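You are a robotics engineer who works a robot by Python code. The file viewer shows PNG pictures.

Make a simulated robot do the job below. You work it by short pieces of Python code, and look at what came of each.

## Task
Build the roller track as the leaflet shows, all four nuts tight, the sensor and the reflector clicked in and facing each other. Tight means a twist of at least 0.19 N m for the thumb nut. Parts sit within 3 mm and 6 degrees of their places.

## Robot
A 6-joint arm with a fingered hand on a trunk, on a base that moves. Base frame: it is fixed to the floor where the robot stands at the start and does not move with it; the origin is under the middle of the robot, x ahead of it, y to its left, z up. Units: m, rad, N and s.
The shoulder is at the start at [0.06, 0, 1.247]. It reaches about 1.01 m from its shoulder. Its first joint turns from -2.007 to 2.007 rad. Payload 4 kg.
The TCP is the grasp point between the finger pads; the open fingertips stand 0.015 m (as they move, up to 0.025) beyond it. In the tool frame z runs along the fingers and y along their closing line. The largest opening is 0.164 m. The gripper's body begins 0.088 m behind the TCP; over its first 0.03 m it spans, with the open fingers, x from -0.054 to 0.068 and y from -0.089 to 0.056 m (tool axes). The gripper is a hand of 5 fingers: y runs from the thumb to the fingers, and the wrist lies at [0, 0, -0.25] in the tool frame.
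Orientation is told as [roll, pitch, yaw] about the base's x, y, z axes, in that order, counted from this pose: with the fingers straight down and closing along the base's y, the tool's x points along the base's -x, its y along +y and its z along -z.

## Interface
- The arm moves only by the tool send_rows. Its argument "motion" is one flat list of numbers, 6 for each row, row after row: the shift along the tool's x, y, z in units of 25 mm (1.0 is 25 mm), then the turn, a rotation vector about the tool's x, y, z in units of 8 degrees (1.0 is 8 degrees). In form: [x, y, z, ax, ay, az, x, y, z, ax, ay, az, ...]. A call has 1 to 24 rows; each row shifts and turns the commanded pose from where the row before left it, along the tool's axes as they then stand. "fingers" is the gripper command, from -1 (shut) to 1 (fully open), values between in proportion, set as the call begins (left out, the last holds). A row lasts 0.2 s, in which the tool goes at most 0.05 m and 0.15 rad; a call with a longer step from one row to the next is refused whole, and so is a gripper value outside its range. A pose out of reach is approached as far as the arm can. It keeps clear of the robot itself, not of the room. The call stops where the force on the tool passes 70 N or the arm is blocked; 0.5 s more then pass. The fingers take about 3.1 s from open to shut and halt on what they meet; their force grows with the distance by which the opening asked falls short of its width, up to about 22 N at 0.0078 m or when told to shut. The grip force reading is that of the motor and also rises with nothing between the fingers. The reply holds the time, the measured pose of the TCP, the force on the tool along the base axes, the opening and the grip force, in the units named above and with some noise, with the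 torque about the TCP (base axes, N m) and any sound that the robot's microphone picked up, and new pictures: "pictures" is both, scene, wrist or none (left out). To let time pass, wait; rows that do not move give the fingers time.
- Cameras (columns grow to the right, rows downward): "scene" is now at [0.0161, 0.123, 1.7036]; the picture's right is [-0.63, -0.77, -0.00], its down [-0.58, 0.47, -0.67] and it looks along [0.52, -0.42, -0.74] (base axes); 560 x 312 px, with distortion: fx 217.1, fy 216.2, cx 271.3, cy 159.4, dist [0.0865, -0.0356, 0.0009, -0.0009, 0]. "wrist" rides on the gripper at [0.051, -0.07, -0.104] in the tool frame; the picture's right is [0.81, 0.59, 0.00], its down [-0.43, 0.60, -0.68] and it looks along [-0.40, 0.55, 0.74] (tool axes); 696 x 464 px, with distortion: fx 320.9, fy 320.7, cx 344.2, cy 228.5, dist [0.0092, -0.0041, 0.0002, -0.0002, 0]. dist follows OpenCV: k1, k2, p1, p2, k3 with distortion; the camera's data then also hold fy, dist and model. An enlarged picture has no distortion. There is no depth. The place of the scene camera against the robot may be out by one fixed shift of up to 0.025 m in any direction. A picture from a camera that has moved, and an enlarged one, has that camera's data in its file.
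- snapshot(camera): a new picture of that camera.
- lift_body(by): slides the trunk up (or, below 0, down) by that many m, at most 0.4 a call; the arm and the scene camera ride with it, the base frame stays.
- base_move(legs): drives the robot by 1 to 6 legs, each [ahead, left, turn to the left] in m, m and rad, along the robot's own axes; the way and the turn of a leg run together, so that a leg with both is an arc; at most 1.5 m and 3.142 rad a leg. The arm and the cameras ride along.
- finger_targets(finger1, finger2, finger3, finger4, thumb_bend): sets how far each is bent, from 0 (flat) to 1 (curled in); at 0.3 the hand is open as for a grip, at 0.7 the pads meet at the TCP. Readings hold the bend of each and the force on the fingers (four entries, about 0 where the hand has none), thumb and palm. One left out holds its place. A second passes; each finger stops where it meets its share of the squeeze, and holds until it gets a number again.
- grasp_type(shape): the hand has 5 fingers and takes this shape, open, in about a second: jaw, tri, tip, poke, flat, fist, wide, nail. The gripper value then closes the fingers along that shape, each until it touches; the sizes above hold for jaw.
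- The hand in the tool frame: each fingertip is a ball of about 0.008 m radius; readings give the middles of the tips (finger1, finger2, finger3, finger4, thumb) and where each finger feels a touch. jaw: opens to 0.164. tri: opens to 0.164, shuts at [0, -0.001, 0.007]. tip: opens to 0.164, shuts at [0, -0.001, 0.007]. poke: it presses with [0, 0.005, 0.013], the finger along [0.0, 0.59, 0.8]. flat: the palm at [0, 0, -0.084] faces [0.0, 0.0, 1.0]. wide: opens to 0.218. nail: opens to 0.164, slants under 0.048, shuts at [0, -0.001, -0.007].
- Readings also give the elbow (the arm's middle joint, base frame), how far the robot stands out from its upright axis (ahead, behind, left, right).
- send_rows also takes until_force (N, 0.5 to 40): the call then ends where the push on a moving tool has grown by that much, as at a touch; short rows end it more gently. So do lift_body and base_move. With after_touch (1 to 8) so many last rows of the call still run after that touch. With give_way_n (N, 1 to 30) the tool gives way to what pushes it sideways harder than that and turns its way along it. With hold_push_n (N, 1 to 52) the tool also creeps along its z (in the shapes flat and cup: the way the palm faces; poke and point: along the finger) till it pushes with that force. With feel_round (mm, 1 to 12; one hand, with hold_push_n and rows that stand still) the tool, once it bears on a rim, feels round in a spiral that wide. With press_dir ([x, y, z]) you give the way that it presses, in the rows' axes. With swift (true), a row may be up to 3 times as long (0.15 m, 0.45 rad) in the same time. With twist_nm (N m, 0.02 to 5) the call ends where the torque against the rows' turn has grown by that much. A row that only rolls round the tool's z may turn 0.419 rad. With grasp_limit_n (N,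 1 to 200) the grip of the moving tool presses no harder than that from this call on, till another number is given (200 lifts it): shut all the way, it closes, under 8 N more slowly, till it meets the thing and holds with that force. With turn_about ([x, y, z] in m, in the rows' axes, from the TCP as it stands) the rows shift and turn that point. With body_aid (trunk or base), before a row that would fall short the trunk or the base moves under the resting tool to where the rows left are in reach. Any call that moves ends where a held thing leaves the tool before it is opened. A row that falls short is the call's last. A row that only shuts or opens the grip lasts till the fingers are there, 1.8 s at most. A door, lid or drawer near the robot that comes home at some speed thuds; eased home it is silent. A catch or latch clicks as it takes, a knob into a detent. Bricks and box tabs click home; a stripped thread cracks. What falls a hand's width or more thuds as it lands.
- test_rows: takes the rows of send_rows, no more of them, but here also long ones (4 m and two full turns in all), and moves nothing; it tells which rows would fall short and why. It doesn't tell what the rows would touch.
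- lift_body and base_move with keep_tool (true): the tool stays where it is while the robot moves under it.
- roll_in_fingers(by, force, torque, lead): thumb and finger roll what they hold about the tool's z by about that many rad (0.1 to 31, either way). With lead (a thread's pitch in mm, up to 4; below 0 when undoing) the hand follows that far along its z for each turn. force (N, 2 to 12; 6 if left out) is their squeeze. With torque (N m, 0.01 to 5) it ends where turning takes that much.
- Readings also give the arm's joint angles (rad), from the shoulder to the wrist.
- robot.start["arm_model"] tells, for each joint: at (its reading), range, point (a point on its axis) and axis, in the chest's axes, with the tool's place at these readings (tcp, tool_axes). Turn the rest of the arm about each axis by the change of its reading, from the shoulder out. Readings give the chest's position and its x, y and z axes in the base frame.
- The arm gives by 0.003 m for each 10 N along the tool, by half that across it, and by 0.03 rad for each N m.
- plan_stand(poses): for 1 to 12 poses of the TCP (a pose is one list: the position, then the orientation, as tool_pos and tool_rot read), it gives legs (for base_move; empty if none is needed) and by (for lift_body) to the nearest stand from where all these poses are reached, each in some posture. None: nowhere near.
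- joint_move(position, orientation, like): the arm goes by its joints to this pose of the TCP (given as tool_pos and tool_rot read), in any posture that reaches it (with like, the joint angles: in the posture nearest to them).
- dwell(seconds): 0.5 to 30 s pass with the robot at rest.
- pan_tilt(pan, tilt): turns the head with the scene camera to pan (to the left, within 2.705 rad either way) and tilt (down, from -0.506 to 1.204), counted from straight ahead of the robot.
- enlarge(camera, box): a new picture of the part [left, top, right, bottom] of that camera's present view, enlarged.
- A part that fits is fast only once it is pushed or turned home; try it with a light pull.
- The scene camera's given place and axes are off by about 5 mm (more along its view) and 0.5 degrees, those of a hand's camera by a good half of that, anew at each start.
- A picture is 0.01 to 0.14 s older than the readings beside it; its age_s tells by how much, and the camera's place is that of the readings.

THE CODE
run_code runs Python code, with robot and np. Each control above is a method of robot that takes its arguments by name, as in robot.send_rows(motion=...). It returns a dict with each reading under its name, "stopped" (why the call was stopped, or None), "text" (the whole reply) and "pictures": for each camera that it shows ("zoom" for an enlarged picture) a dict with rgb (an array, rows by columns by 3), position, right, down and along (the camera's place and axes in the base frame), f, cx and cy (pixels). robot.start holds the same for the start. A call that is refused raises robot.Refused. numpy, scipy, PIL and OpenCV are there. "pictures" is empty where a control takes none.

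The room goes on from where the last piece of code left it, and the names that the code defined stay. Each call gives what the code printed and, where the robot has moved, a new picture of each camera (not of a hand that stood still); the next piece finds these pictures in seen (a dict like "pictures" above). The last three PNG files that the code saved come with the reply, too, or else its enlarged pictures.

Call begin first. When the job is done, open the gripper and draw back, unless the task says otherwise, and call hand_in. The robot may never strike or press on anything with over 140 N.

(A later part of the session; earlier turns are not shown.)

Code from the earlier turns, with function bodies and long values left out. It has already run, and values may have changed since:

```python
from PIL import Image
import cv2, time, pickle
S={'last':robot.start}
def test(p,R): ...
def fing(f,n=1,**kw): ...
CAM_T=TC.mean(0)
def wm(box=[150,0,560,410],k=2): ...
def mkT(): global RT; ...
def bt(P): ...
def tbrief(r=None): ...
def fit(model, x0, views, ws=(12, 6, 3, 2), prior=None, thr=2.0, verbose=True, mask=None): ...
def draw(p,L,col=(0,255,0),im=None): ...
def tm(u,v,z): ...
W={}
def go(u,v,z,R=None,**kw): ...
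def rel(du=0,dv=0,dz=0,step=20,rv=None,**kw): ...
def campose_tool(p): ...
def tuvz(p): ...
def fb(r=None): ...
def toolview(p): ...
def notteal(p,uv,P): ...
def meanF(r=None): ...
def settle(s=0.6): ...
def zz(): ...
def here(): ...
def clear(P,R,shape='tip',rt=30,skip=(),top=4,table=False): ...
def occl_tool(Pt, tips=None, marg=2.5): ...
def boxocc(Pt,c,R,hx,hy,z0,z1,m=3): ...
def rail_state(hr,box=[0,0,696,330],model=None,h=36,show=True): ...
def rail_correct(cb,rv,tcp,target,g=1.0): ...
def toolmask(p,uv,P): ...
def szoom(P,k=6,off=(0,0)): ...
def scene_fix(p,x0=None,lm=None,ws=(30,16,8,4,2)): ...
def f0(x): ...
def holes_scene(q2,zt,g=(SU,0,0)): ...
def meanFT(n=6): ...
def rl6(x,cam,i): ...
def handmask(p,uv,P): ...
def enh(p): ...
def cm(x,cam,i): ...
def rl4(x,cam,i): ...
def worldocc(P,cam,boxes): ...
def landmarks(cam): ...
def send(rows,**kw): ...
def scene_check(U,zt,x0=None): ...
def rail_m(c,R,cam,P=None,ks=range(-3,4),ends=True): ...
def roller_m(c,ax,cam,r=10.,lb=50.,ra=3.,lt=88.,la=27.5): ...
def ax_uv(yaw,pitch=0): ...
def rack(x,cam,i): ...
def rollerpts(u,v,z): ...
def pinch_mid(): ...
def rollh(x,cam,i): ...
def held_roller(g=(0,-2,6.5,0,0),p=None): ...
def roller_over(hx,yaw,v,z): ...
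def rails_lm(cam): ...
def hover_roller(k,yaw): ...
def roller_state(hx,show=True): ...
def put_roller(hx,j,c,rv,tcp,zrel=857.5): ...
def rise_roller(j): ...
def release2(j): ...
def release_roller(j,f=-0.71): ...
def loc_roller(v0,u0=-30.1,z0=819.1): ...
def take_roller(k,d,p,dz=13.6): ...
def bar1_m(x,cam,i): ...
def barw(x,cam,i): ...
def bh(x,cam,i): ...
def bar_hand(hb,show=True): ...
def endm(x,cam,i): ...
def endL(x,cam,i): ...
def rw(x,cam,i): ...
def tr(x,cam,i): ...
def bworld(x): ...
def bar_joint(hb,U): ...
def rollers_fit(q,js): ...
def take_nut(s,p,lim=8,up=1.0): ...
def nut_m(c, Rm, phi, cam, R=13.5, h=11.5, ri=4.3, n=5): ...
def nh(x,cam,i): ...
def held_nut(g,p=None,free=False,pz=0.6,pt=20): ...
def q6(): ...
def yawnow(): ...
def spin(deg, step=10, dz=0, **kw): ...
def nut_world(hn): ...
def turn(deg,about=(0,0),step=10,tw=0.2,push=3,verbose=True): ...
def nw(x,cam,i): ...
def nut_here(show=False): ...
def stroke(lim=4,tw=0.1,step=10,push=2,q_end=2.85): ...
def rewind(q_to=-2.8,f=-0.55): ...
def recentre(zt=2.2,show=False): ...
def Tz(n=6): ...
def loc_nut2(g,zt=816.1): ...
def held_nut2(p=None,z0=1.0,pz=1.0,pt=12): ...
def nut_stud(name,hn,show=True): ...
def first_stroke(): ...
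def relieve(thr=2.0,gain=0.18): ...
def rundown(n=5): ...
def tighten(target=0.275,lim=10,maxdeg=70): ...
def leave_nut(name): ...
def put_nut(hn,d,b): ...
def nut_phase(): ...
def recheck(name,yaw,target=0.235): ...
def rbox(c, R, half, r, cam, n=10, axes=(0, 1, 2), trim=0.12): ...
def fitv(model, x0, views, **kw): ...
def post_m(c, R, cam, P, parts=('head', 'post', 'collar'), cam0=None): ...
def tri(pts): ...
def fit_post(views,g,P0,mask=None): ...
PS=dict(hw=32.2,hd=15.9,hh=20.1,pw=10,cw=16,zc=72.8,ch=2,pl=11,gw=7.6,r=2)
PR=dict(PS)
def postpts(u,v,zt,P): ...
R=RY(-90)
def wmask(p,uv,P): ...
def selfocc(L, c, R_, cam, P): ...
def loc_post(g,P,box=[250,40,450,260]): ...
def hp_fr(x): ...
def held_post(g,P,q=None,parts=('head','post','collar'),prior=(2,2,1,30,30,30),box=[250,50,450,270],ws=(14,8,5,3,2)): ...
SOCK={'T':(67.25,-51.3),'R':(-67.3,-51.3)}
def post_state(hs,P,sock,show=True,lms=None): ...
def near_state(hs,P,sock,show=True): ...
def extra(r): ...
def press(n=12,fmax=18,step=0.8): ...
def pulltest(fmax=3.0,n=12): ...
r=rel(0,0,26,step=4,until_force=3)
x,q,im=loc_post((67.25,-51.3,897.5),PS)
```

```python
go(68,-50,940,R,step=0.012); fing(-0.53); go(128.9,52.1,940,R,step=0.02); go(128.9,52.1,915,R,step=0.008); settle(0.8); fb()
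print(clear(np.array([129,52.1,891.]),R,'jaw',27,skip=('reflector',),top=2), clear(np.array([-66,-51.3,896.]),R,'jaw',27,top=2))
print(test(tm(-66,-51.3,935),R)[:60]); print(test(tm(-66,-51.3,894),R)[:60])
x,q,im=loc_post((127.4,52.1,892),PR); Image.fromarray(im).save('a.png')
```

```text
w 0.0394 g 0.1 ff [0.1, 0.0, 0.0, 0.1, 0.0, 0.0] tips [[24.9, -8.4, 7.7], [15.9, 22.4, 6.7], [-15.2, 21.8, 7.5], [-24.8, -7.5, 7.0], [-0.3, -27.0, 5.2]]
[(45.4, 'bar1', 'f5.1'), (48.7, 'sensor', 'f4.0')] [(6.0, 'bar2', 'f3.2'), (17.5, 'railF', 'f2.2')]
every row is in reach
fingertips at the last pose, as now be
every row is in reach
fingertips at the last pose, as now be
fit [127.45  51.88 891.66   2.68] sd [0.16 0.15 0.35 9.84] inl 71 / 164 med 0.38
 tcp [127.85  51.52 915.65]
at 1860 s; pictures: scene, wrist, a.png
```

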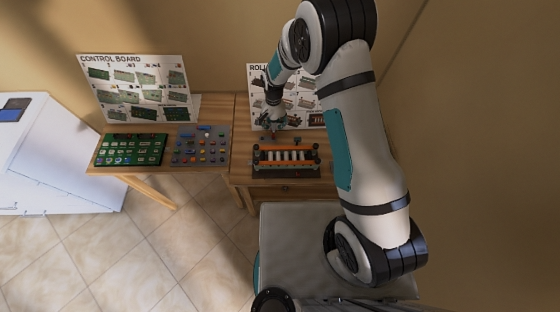

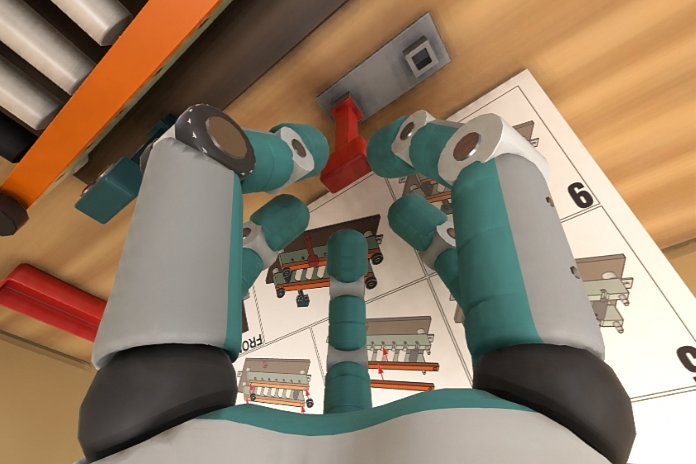

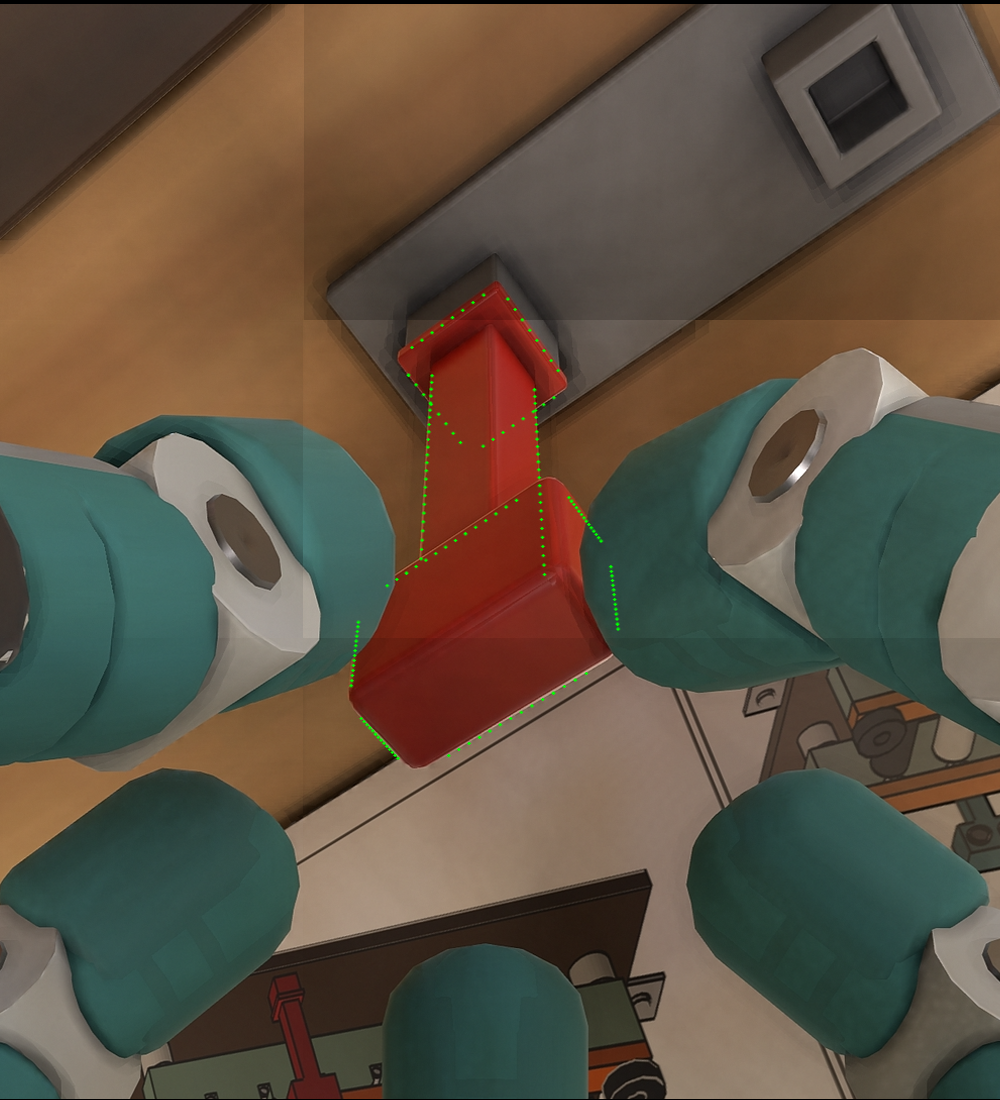

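```python
rel(0.2,0.4,-12,step=5); r=rel(0,0,891-zz(),step=2,until_force=2); tbrief(); assert not r['stopped']; settle(0.6)
x,q,im=loc_post((127.4,52.1,892),PR,box=[250,60,450,280]); d=x[:2]-tuvz(q)[:2]+[0.5,0]; print(d); assert np.abs(d).max()<3
if np.linalg.norm(d)>0.8: rel(d[0],d[1],0,step=1); settle(0.5)
fing(-1,grasp_limit_n=10); send([[0]*6]*3); fb(); print(meanFT(2))
r=rel(0,0,16,step=2,until_force=5); tbrief(); print(extra(r)); settle(0.6); print(meanF()); assert not r['stopped']
rel(0,0,20,step=5); settle(0.6); fb()
hr,q,im=held_post([0,-0.3,-1.2,0,0,0],PR); Image.fromarray(im).save('a.png')
```

```text
t 1863.0 uvz [128.4  50.8 892. ] rot [-0.005, -0.001, -1.744] F [-0.7, 0.4, -0.9] T [-0.03, -0.01, -0.02] w 0.0394 g 0.1
fit [127.16  53.63 892.44   5.97] sd [0.18 0.15 0.29 7.38] inl 69 / 164 med 0.33
 tcp [128.24  51.68 892.06]
[-0.582  1.948]
w 0.0155 g 10.5 ff [8.5, 8.3, 8.1, 8.3, 9.0, 0.0] tips [[17.7, -4.6, 5.4], [6.7, 10.1, 5.1], [-6.9, 10.0, 6.0], [-19.0, -6.0, 6.0], [-0.1, -12.7, 6.3]]
(array([ 0.2181, -0.1447,  0.23  ]), array([ 0.0009, -0.0049,  0.01  ]))
t 1870.7 uvz [128.   53.1 908.6] rot [-0.005, -0.001, -1.741] F [0.1, 0.1, 0.4] T [0.0, 0.03, 0.0] w 0.015 g 10.0
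[]
[ 0.0339 -0.1362 -0.27  ]
w 0.015 g 10.1 ff [9.5, 8.0, 7.7, 9.1, 10.5, 0.0] tips [[18.4, -6.5, 6.3], [6.9, 8.8, 5.5], [-6.8, 8.1, 6.1], [-18.8, -6.8, 6.0], [-0.1, -12.7, 6.3]]
fit [-0.77 -0.8  -1.34 -6.27 -1.27  6.  ] sd [ 0.52  0.54  0.71  4.35  5.49 13.54] inl 39 / 164 med 0.22
at 1873 s; pictures: scene, wrist, a.png
```

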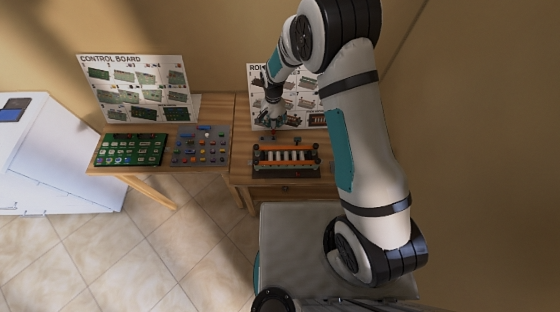

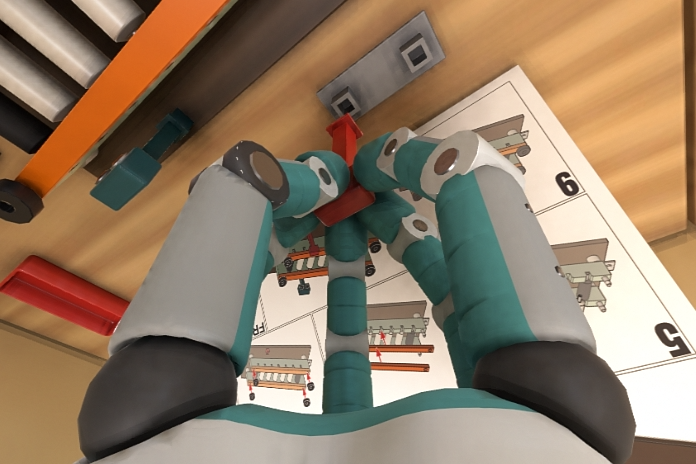

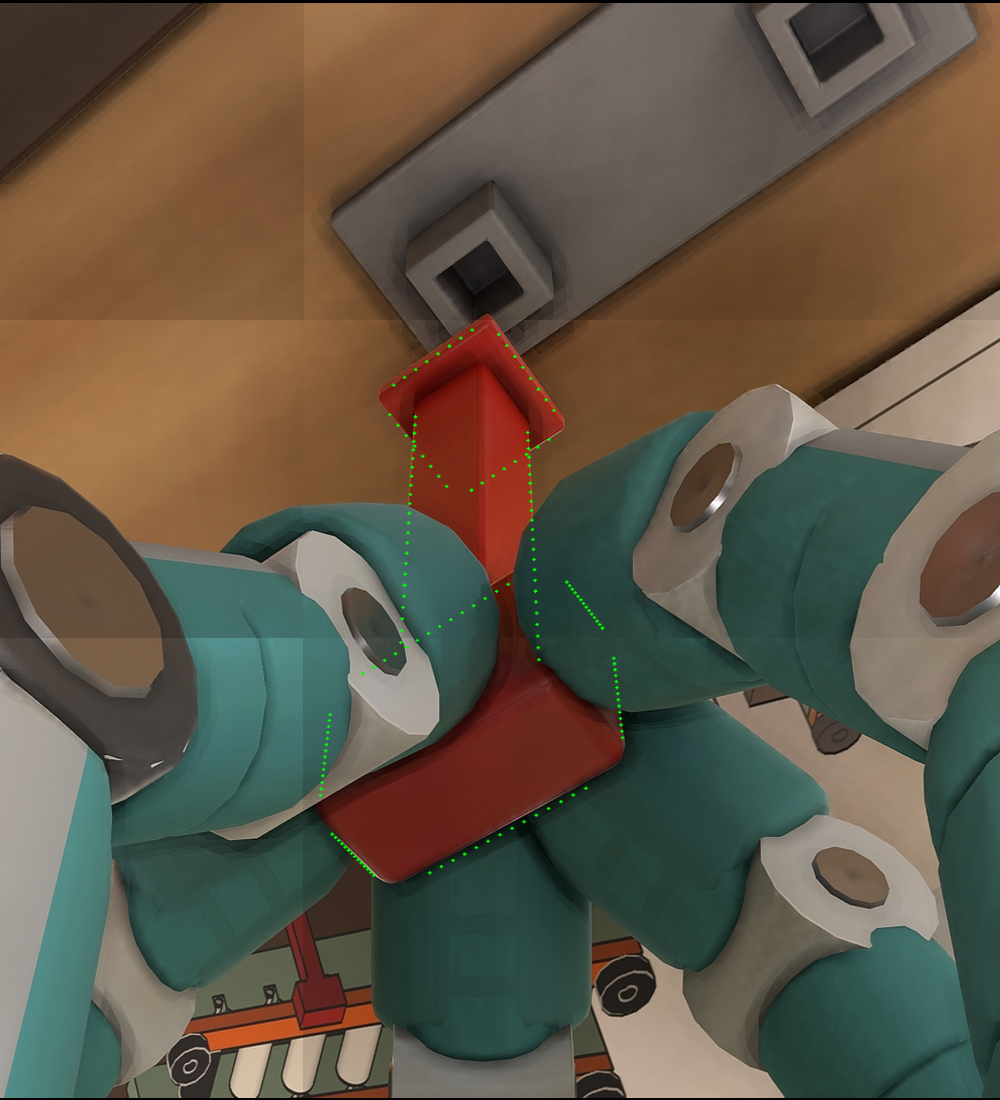

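```python
def held_post_multi(P,q,g0):
    res=[]
    for dz in(-1,0.5,2):
        for rx in(-12,0,12):
            g=np.array(g0,float); g[2]+=dz; g[3]+=rx
            qt=toolview(q); m=lambda x,cam,i: post_m(*hp_fr(x),cam,P)
            mk=lambda p,uv,Pp: ~occl_tool(Pp*1000,marg=1.0)&~selfocc([(Pp,Pp)],*hp_fr(g),CAM_T,P)
            x=fit(m,g,[qt],ws=(12,8,5,3,2),prior=(2,2,1.5,30,30,30),mask=mk,thr=1.0,verbose=False); res.append((S['fit']['inl'],x))
    res.sort(key=lambda r:-r[0])
    for n_,x in res[:4]:
        c,Rh=hp_fr(x); print(n_,np.round(x,2),'tip',np.round(c*1000-Rh[:,2]*85.8,2))
    x=res[0][1]; return x,draw(qt,m(x,CAM_T,0))
hr,im=held_post_multi(PR,q,[-0.5,-0.8,-1.0,0,0,0]); Image.fromarray(im).save('b.png')
del W['reflector']
for P in[(128,52,973),(-70,40,973),(-70,-20,950)]: print(test(tm(*P),R)[:90].replace('\n',' '))
```

```text
44 [-0.85 -0.8  -0.63  0.05  4.81  7.92] tip [-0.44 -0.8  85.17]
43 [-0.78 -0.85 -0.69 -0.31  4.09  8.03] tip [-0.43 -0.82 85.11]
41 [ -0.91  -1.03  -0.84 -12.02  -0.65   6.45] tip [-0.97  0.   84.95]
41 [-1.23 -0.38 -0.03  2.93  8.02  6.37] tip [-0.54 -0.63 85.77]
every row is in reach fingertips at the last pose, as now bent (base frame): [[0.621, -0.0
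every row is in reach fingertips at the last pose, as now bent (base frame): [[0.424, 0.01
every row is in reach fingertips at the last pose, as now bent (base frame): [[0.413, -0.0
at 1873 s; pictures: scene, wrist, b.png
```

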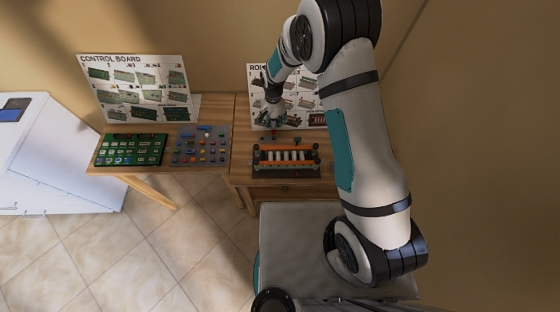

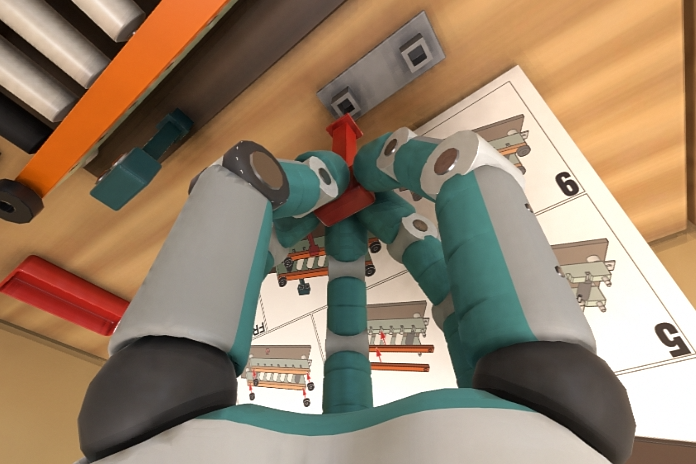

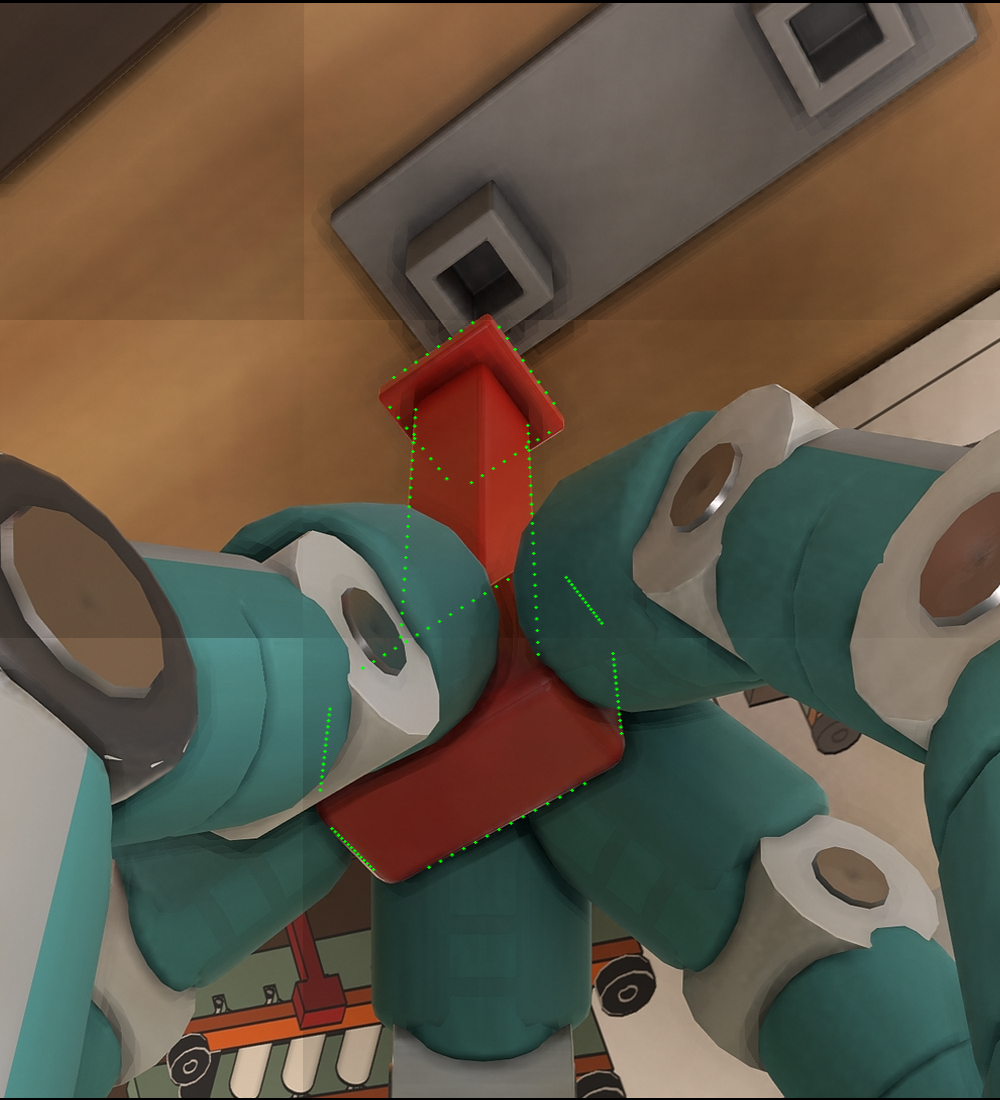

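```python
go(128,52,976,R,step=0.012); go(-72,45,976,R,step=0.018,until_force=4); tbrief(); assert here()[0]<-65
go(-72,30,940,R,step=0.01,until_force=4); go(-70,-45,935,R,step=0.015,until_force=4); go(-66.5,-50.8,935,R,step=0.006,until_force=4); tbrief(); print(S['last']['joint angles'])
hr,tip,xs,rv,tcp=post_state(hr,PR,'R')
```

```text
t 1883.0 uvz [-69.7  44.3 976.2] rot [0.002, -0.001, -1.736] F [-0.3, 0.5, -0.1] T [0.0, 0.0, 0.0] w 0.0154 g 9.7
t 1889.1 uvz [-66.4 -50.3 933. ] rot [-0.002, -0.005, -1.745] F [0.6, -0.2, -0.6] T [0.02, 0.02, -0.01] w 0.015 g 9.6
[-0.227, 0.464, 0.0, 2.421, -0.016, 0.26, 0.239]
fit [-0.78 -0.47 -0.71 10.13 -1.64  4.88] sd [ 0.33  0.32  0.42  2.97  3.85 10.31] inl 40 / 164 med 0.18
fit [-67.41 -51.12 823.98] sd [0.15 0.12 0.4 ] inl 28 / 48 med 0.36
 tip [-68.01 -52.07 846.78] socket [-67.41 -51.12 823.98] err [0.6  0.94] up [13.5  8.5] yaw -4.3 tcp [-66.4 -50.6 931.9]
at 1890 s; pictures: scene, wrist, a.png
```

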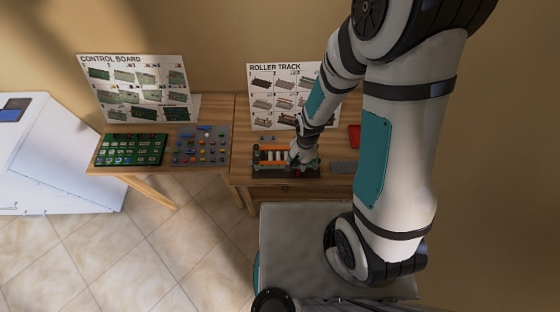

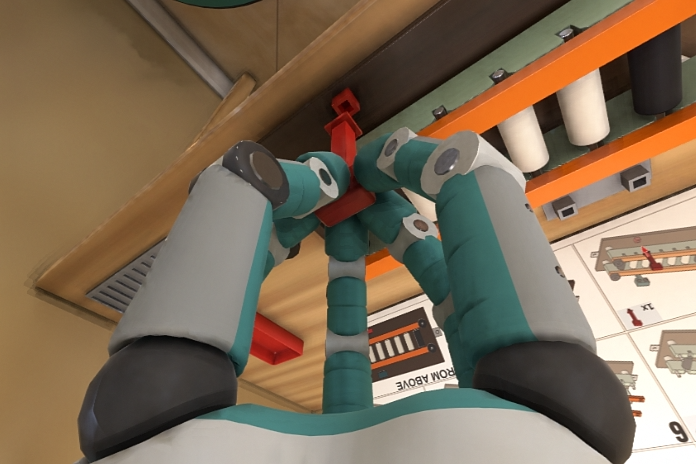

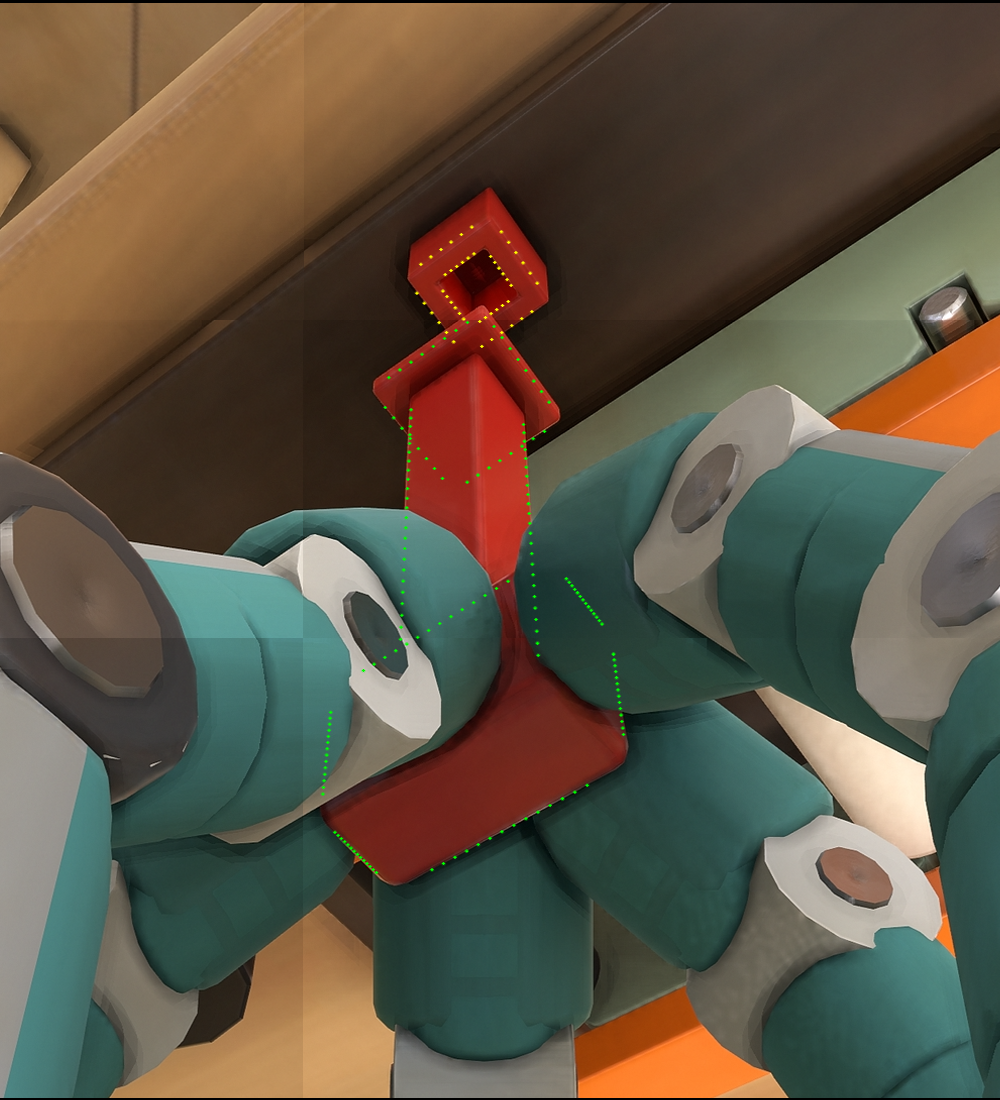

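```python
fing(-1,grasp_limit_n=14); send([[0]*6]*2)
rel(1.0,0.8,-(tip[2]-830),step=5,until_force=3); settle(0.8); tbrief()
def held_post_multi(P,q,g0,verbose=True):
    res=[]; qt=toolview(q); m=lambda x,cam,i: post_m(*hp_fr(x),cam,P)
    for rx in(-15,0,15,30):
        for ry in(-12,0,12):
            g=np.array(g0,float); g[3]+=rx; g[4]+=ry
            mk=lambda p,uv,Pp: ~occl_tool(Pp*1000,marg=1.0)&~selfocc([(Pp,Pp)],*hp_fr(g),CAM_T,P)
            x=fit(m,g,[qt],ws=(8,5,3,2),prior=(1.5,1.5,0.6,30,30,30),mask=mk,thr=1.0,verbose=False); res.append((S['fit']['inl'],x))
    res.sort(key=lambda r:-r[0])
    for n_,x in res[:3]:
        c,Rh=hp_fr(x); print(n_,np.round(x,2),'tip',np.round(c*1000-Rh[:,2]*85.8,2))
    x=res[0][1]; return x,draw(qt,m(x,CAM_T,0))
q=wm([250,30,480,270],5); hr,im=held_post_multi(PR,q,hr)
Image.fromarray(im[250:1050,200:800]).resize((900,1200)).save('b.png')
p=szoom([-67,-51,850]); Image.fromarray(cv2.resize(p['rgb'],None,fx=2.4,fy=2.4,interpolation=cv2.INTER_CUBIC)).save('c.png')
```

```text
t 1893.1 uvz [-65.8 -48.6 916.1] rot [-0.003, -0.004, -1.743] F [-0.7, 0.0, 0.1] T [0.04, 0.02, 0.0] w 0.015 g 14.0
38 [-0.55 -0.49 -0.69 18.6  -4.62  7.31] tip [-0.94 -2.09 85.09]
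38 [-0.66 -0.5  -0.72 18.69  5.06  6.02] tip [-0.22 -2.1  85.07]
36 [-1.05 -0.61 -0.71 -3.29  1.67 11.74] tip [-0.9  -0.33 85.08]
at 1893 s; pictures: scene, wrist, b.png, c.png
```

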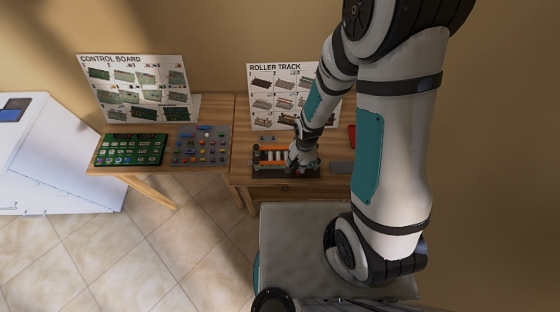

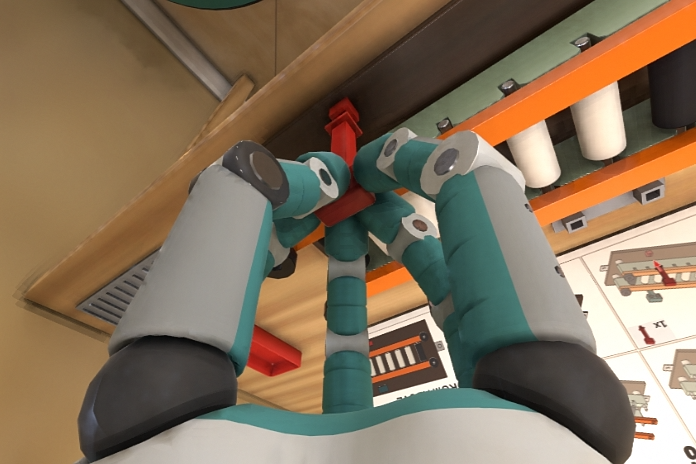

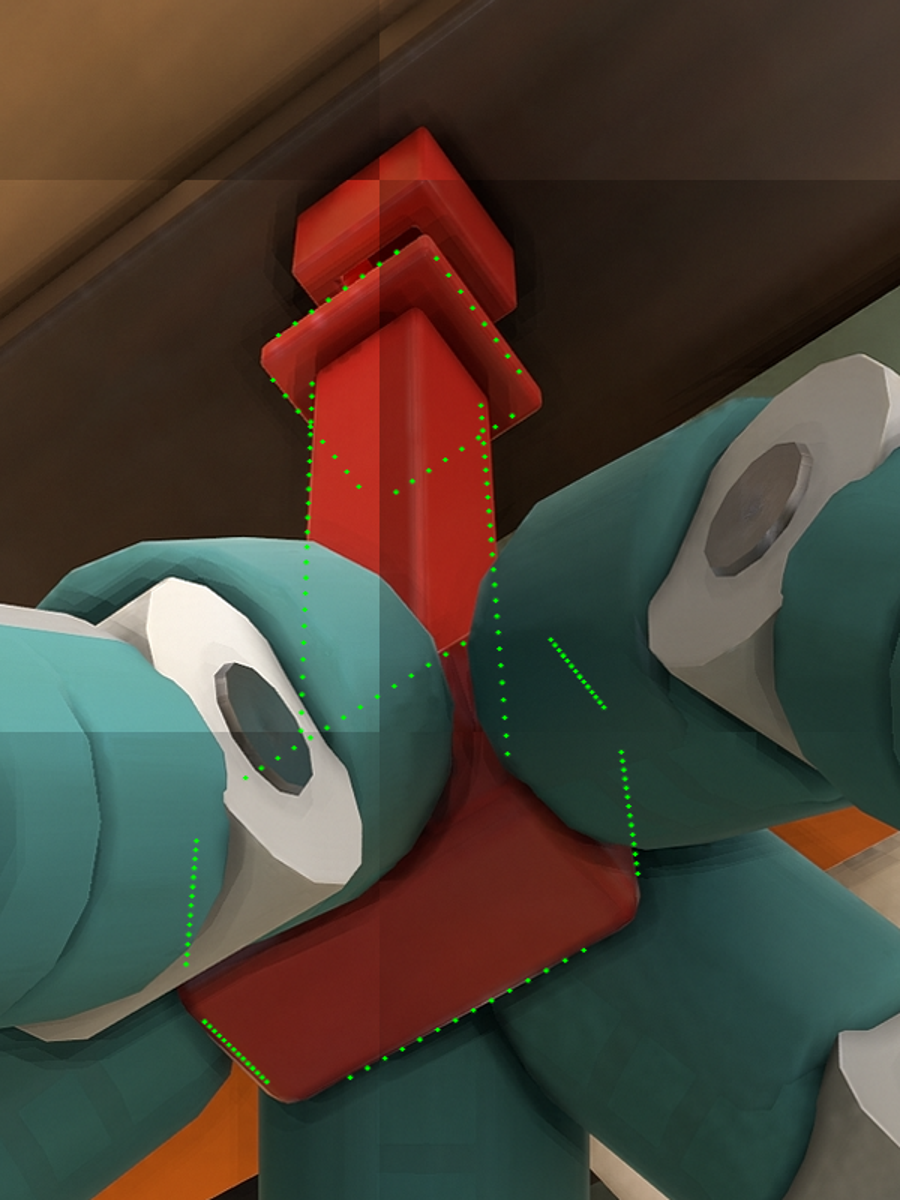

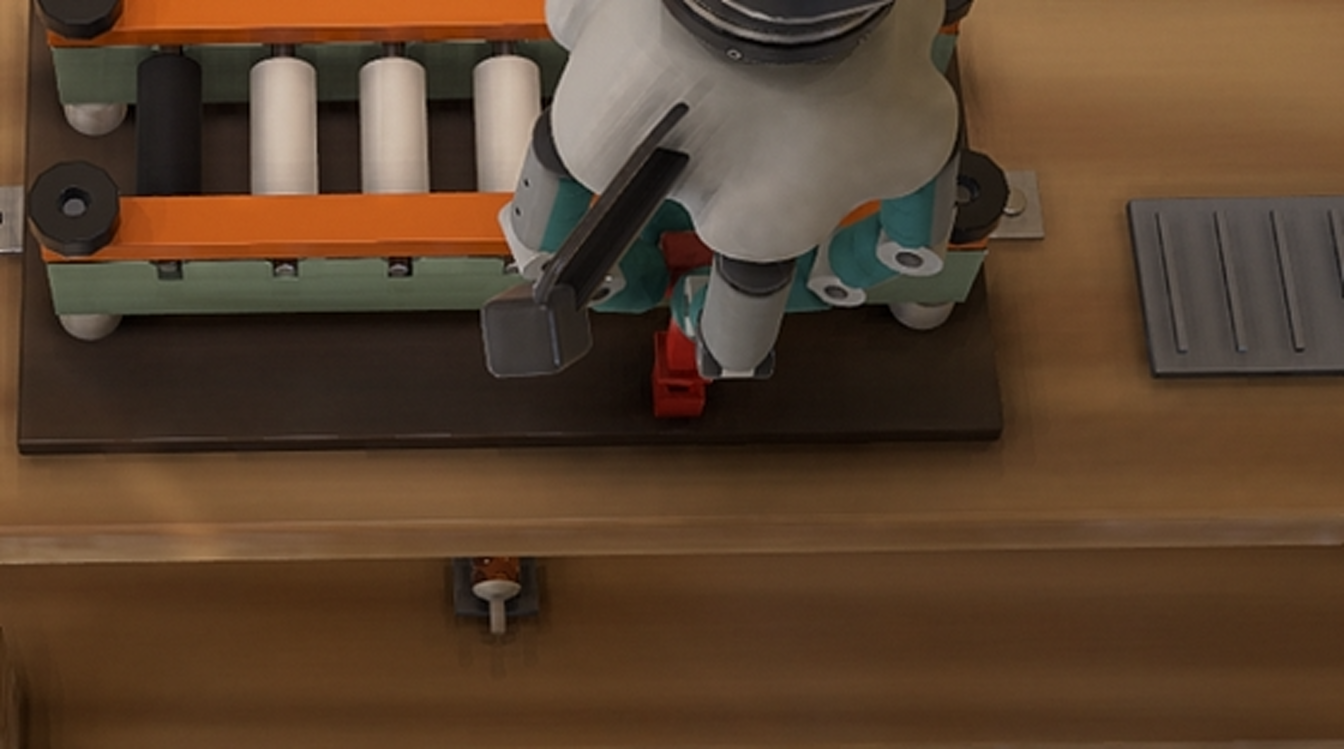

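```python
def redq(q):
    im=q['rgb'].astype(np.float32); r=(im[...,0]-1.0*im[...,1]-0.6*im[...,2]); r=np.clip((im[...,0]+6)/(im[...,1]+6),0.8,4.0); a=np.clip((im[...,0]-im[...,1]*1.5),0,45)/45
    q2=dict(q); q2.pop('lg',None); q2['rgb']=np.repeat((40+160*a)[...,None],3,2).astype(np.uint8); return q2
def red_state(hr,show=True):
    settle(0.8); q0=wm([280,60,420,250],6); q=redq(q0); qt=toolview(q); P=PR
    m=lambda x,cam,i: post_m(*hp_fr(x),cam,P)
    mk=lambda p,uv,Pp: ~occl_tool(Pp*1000,marg=1.0)&~selfocc([(Pp,Pp)],*hp_fr(hr),CAM_T,P)
    hr=fit(m,hr,[qt],ws=(14,10,6,3,2),prior=(1.5,1.5,0.5,30,30,30),mask=mk,thr=2.0)
    im=draw(toolview(q0),m(hr,CAM_T,0))
    t,Rq=campose_tool(q); c,Rh=hp_fr(hr); Rw=RT.T@Rq@Rh; top=bt(t+Rq@c)*1000; up=Rw[:,2]; tip=top-up*85.8
    ms=lambda x,cam,i: rbox(tm(x[0],x[1],x[2]-6.45),RT,(7.05,7.05,6.45),0.4,cam,12)
    def mk2(p,uv,Pp):
        Pt=(Pp-t)@Rq*1000; return ~occl_tool(Pt)&~boxocc(Pt,c*1000,Rh,8,8,-P['zc']-2,-P['zc'],m=0.8)&~boxocc(Pt,c*1000,Rh,5,5,-P['zc'],-20,m=0.8)
    xs=fit(ms,[*SOCK['R'],824],[q],ws=(14,10,6,3,2),prior=(3,3,0.3),mask=mk2,thr=2.0)
    yaw=np.arctan2(Rw[1,0],Rw[0,0]); yaw=(yaw+np.pi/2)%np.pi-np.pi/2
    print(' tip',np.round(tip,2),'socket',np.round(xs,2),'err',np.round(xs[:2]-tip[:2],2),'up',np.round(up[:2]*1000,1),'yaw',round(yaw*1000,1),'tcp',np.round(bt(t)*1000,1))
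    if show: Image.fromarray(np.hstack([draw(q0,ms(xs,q['position'],0),(255,255,0),im),q['rgb']])).save('a.png')
    return hr,tip,xs,np.r_[np.cross(up,[0,0,1.])[:2],-yaw],bt(t)*1000
hr,tip,xs,rv,tcp=red_state(np.array([-0.66,-0.5,-0.72,18.7,5,6]))
```

```text
fit [-1.02 -0.63 -0.73 17.73  4.88  8.89] sd [ 0.79  0.37  0.48  3.41 13.89 22.78] inl 17 / 164 med 0.09
fit [-65.76 -50.71 824.02] sd [0.11 0.09 0.3 ] inl 33 / 72 med 0.32
 tip [-67.35 -50.03 830.71] socket [-65.76 -50.71 824.02] err [ 1.59 -0.69] up [20.4  1. ] yaw -10.1 tcp [-65.  -48.9 915.8]
at 1894 s; pictures: scene, wrist, a.png
```

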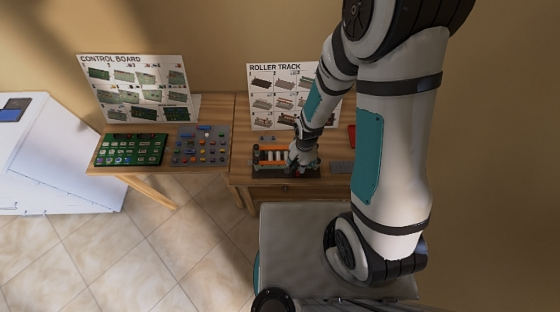

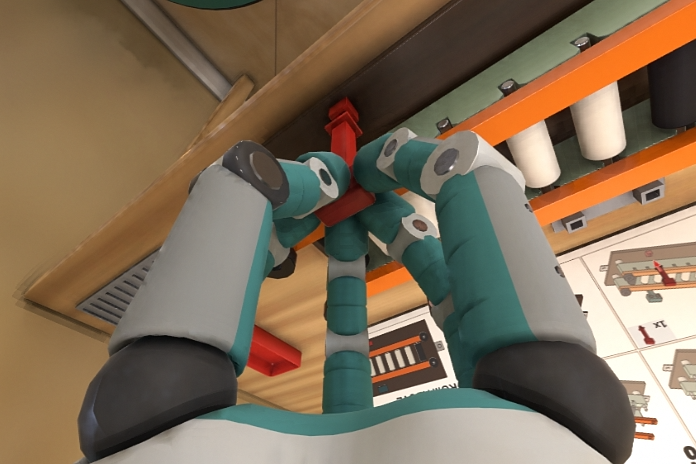

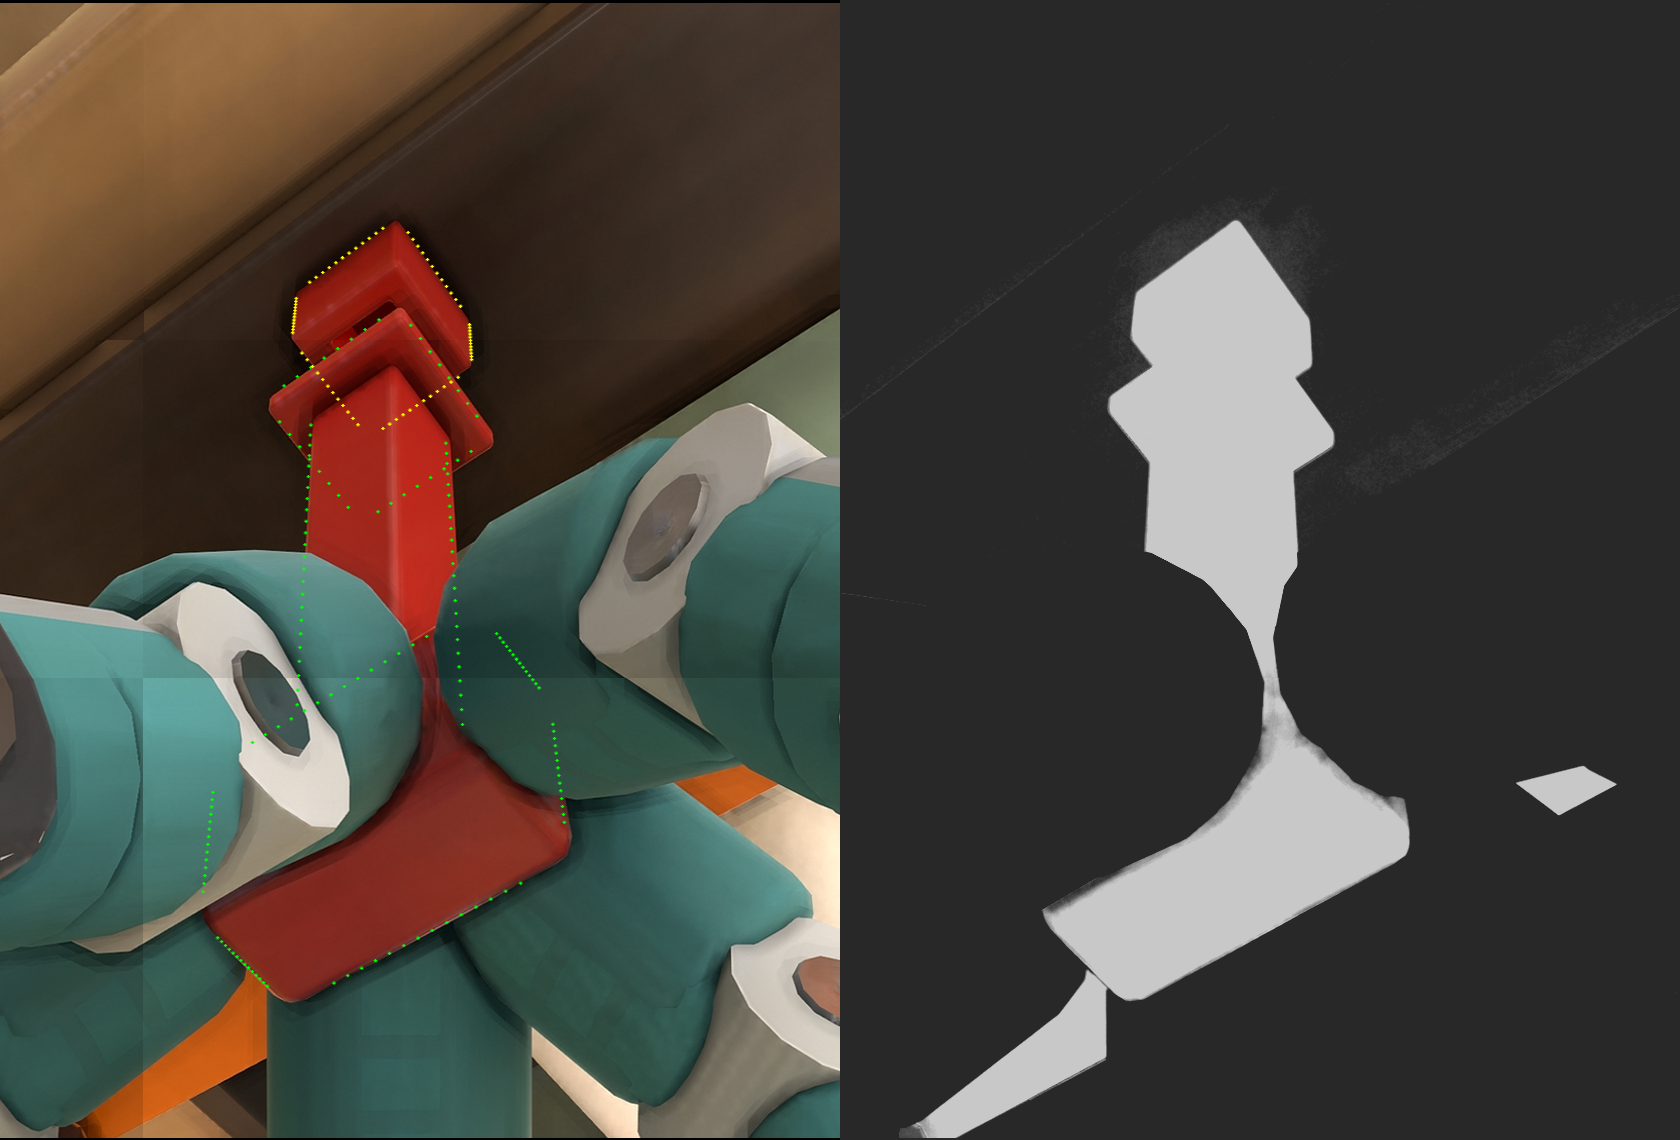

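```python
def red_state(hr,show=True):
    settle(0.8); q0=wm([280,60,420,250],6); q=redq(q0); qt=toolview(q); P=PR; q0t=toolview(q0)
    m=lambda x,cam,i: post_m(*hp_fr(x),cam,P)
    def mk(p,uv,Pp):
        c,Rh=hp_fr(hr); head=((Pp-c)@Rh*1000)[:,2]>-2.5
        return (head&(uv[:,1]>850))|(notteal(q0t,uv,Pp)&(uv[:,1]<545))
    hr=fit(m,hr,[qt],ws=(14,10,6,3,2),prior=(1.5,1.5,0.5,30,30,30),mask=mk,thr=2.0)
    im=draw(q0t,m(hr,CAM_T,0))
    t,Rq=campose_tool(q); c,Rh=hp_fr(hr); Rw=RT.T@Rq@Rh; top=bt(t+Rq@c)*1000; up=Rw[:,2]; tip=top-up*85.8
    ms=lambda x,cam,i: rbox(tm(x[0],x[1],x[2]-6.45),RT,(7.05,7.05,6.45),0.4,cam,12)
    def mk2(p,uv,Pp):
        Pt=(Pp-t)@Rq*1000; return ~boxocc(Pt,c*1000,Rh,8,8,-P['zc']-2,-P['zc'],m=0.8)&~boxocc(Pt,c*1000,Rh,5,5,-P['zc'],-20,m=0.8)
    xs=fit(ms,[*SOCK['R'],824],[q],ws=(14,10,6,3,2),prior=(3,3,0.3),mask=mk2,thr=2.0)
    yaw=np.arctan2(Rw[1,0],Rw[0,0]); yaw=(yaw+np.pi/2)%np.pi-np.pi/2
    print(' tip',np.round(tip,2),'socket',np.round(xs,2),'err',np.round(xs[:2]-tip[:2],2),'up',np.round(up[:2]*1000,1),'yaw',round(yaw*1000,1),'tcp',np.round(bt(t)*1000,1))
    if show: Image.fromarray(draw(q0,ms(xs,q['position'],0),(255,255,0),im)[150:1050,130:650]).save('a.png')
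    return hr,tip,xs,np.r_[np.cross(up,[0,0,1.])[:2],-yaw],bt(t)*1000
hr,tip,xs,rv,tcp=red_state(np.array([-0.66,-0.5,-0.72,15,8,6]))
```

```text
fit [-1.13 -0.69 -0.75  4.75 11.38  1.8 ] sd [0.31 0.34 0.47 3.3  3.12 9.44] inl 35 / 164 med 0.15
fit [-65.79 -50.74 824.02] sd [0.11 0.09 0.3 ] inl 35 / 72 med 0.5
 tip [-66.48 -49.68 830.7 ] socket [-65.79 -50.74 824.02] err [ 0.7  -1.06] up [ 7.6 -5.5] yaw -2.5 tcp [-65.1 -49.  915.7]
at 1895 s; pictures: scene, wrist, a.png
```

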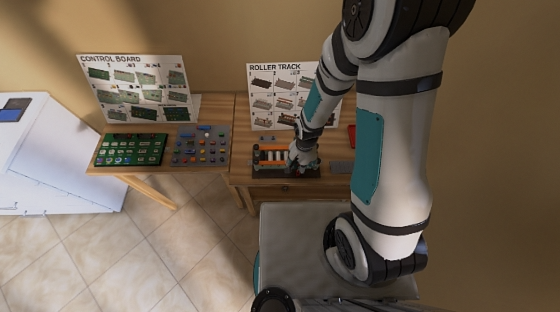

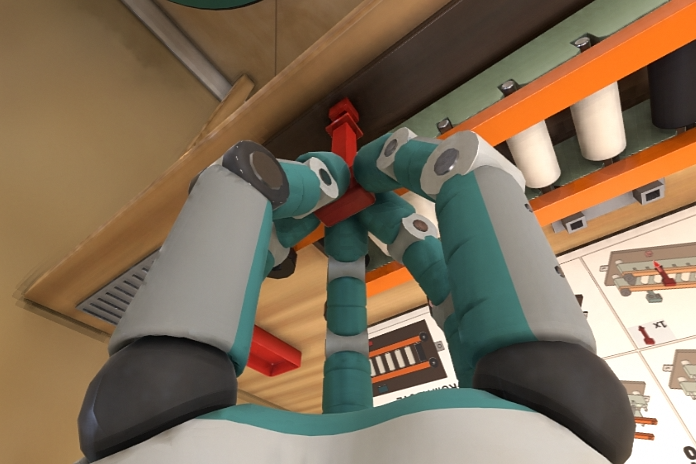

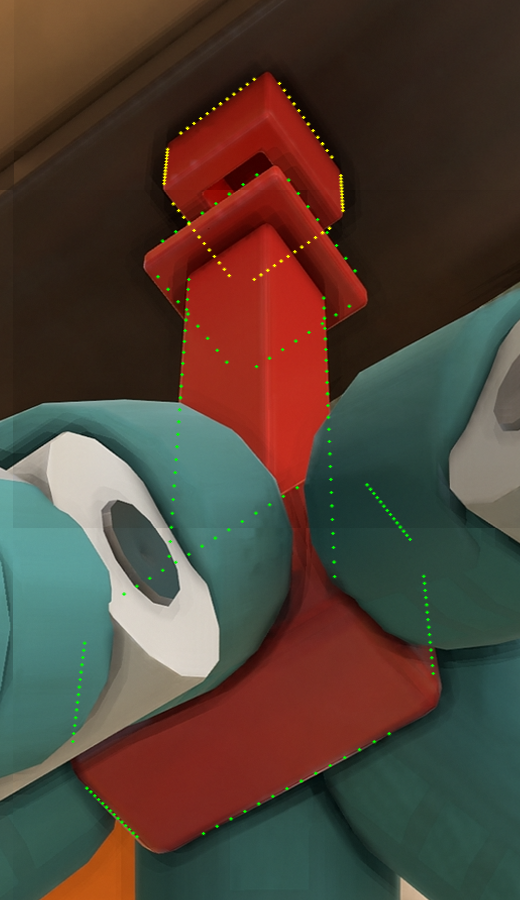

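```python
rel(0.45,-0.85,-4,step=1.5); hr,tip,xs,rv,tcp=red_state(hr)
d=xs[:2]-tip[:2]+[-0.2,0.15]
if np.abs(d).max()>1.0:
    rel(d[0]*0.8,d[1]*0.8,0,step=1); hr,tip,xs,rv,tcp=red_state(hr); d=xs[:2]-tip[:2]+[-0.2,0.15]
rel(d[0]*0.8,d[1]*0.8,-1.0,step=1)
r=rel(0,0,-9,step=1.0,until_force=2.5); tbrief(); print(extra(r)); print(meanFT(2)); fb()
hr,tip,xs,rv,tcp=red_state(hr)
```

```text
fit [-1.13 -0.7  -0.76  3.92 11.42  1.87] sd [0.31 0.34 0.47 3.34 3.21 9.45] inl 35 / 164 med 0.19
fit [-66.34 -51.87 824.01] sd [0.11 0.09 0.3 ] inl 27 / 72 med 0.12
 tip [-65.58 -52.26 827.54] socket [-66.34 -51.87 824.01] err [-0.76  0.39] up [ 7.1 -4.5] yaw -2.7 tcp [-64.3 -51.5 912.6]
  STOP: stopped in row 6: the force on the tool changed by as much a
t 1898.7 uvz [-65.4 -50.4 906.7] rot [-0.005, -0.008, -1.744] F [0.2, -0.4, -0.1] T [0.0, 0.0, 0.01] w 0.0152 g 14.4
["stopped in row 6: the force on the tool changed by as much as was asked; the commanded pose now lies on the row's line, as far along as the tool got"]
(array([-0.0774,  0.1236,  0.01  ]), array([-0.0043,  0.0246, -0.015 ]))
w 0.0152 g 13.5 ff [13.5, 10.4, 9.4, 13.5, 15.8, 0.0] tips [[17.7, -5.8, 5.7], [6.8, 9.3, 5.7], [-7.3, 9.0, 6.2], [-18.8, -6.8, 6.0], [-0.1, -12.7, 6.3]]
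fit [-1.02 -0.82 -0.76  6.62  7.6  -4.53] sd [0.31 0.34 0.47 2.85 3.74 9.82] inl 38 / 164 med 0.16
fit [-66.48 -50.47 824.01] sd [0.11 0.09 0.3 ] inl 27 / 72 med 0.47
 tip [-67.86 -50.65 822.09] socket [-66.48 -50.47 824.01] err [1.38 0.18] up [ 9.2 -0.3] yaw 5.4 tcp [-66.2 -49.7 907.1]
at 1901 s; pictures: scene, wrist, a.png
```

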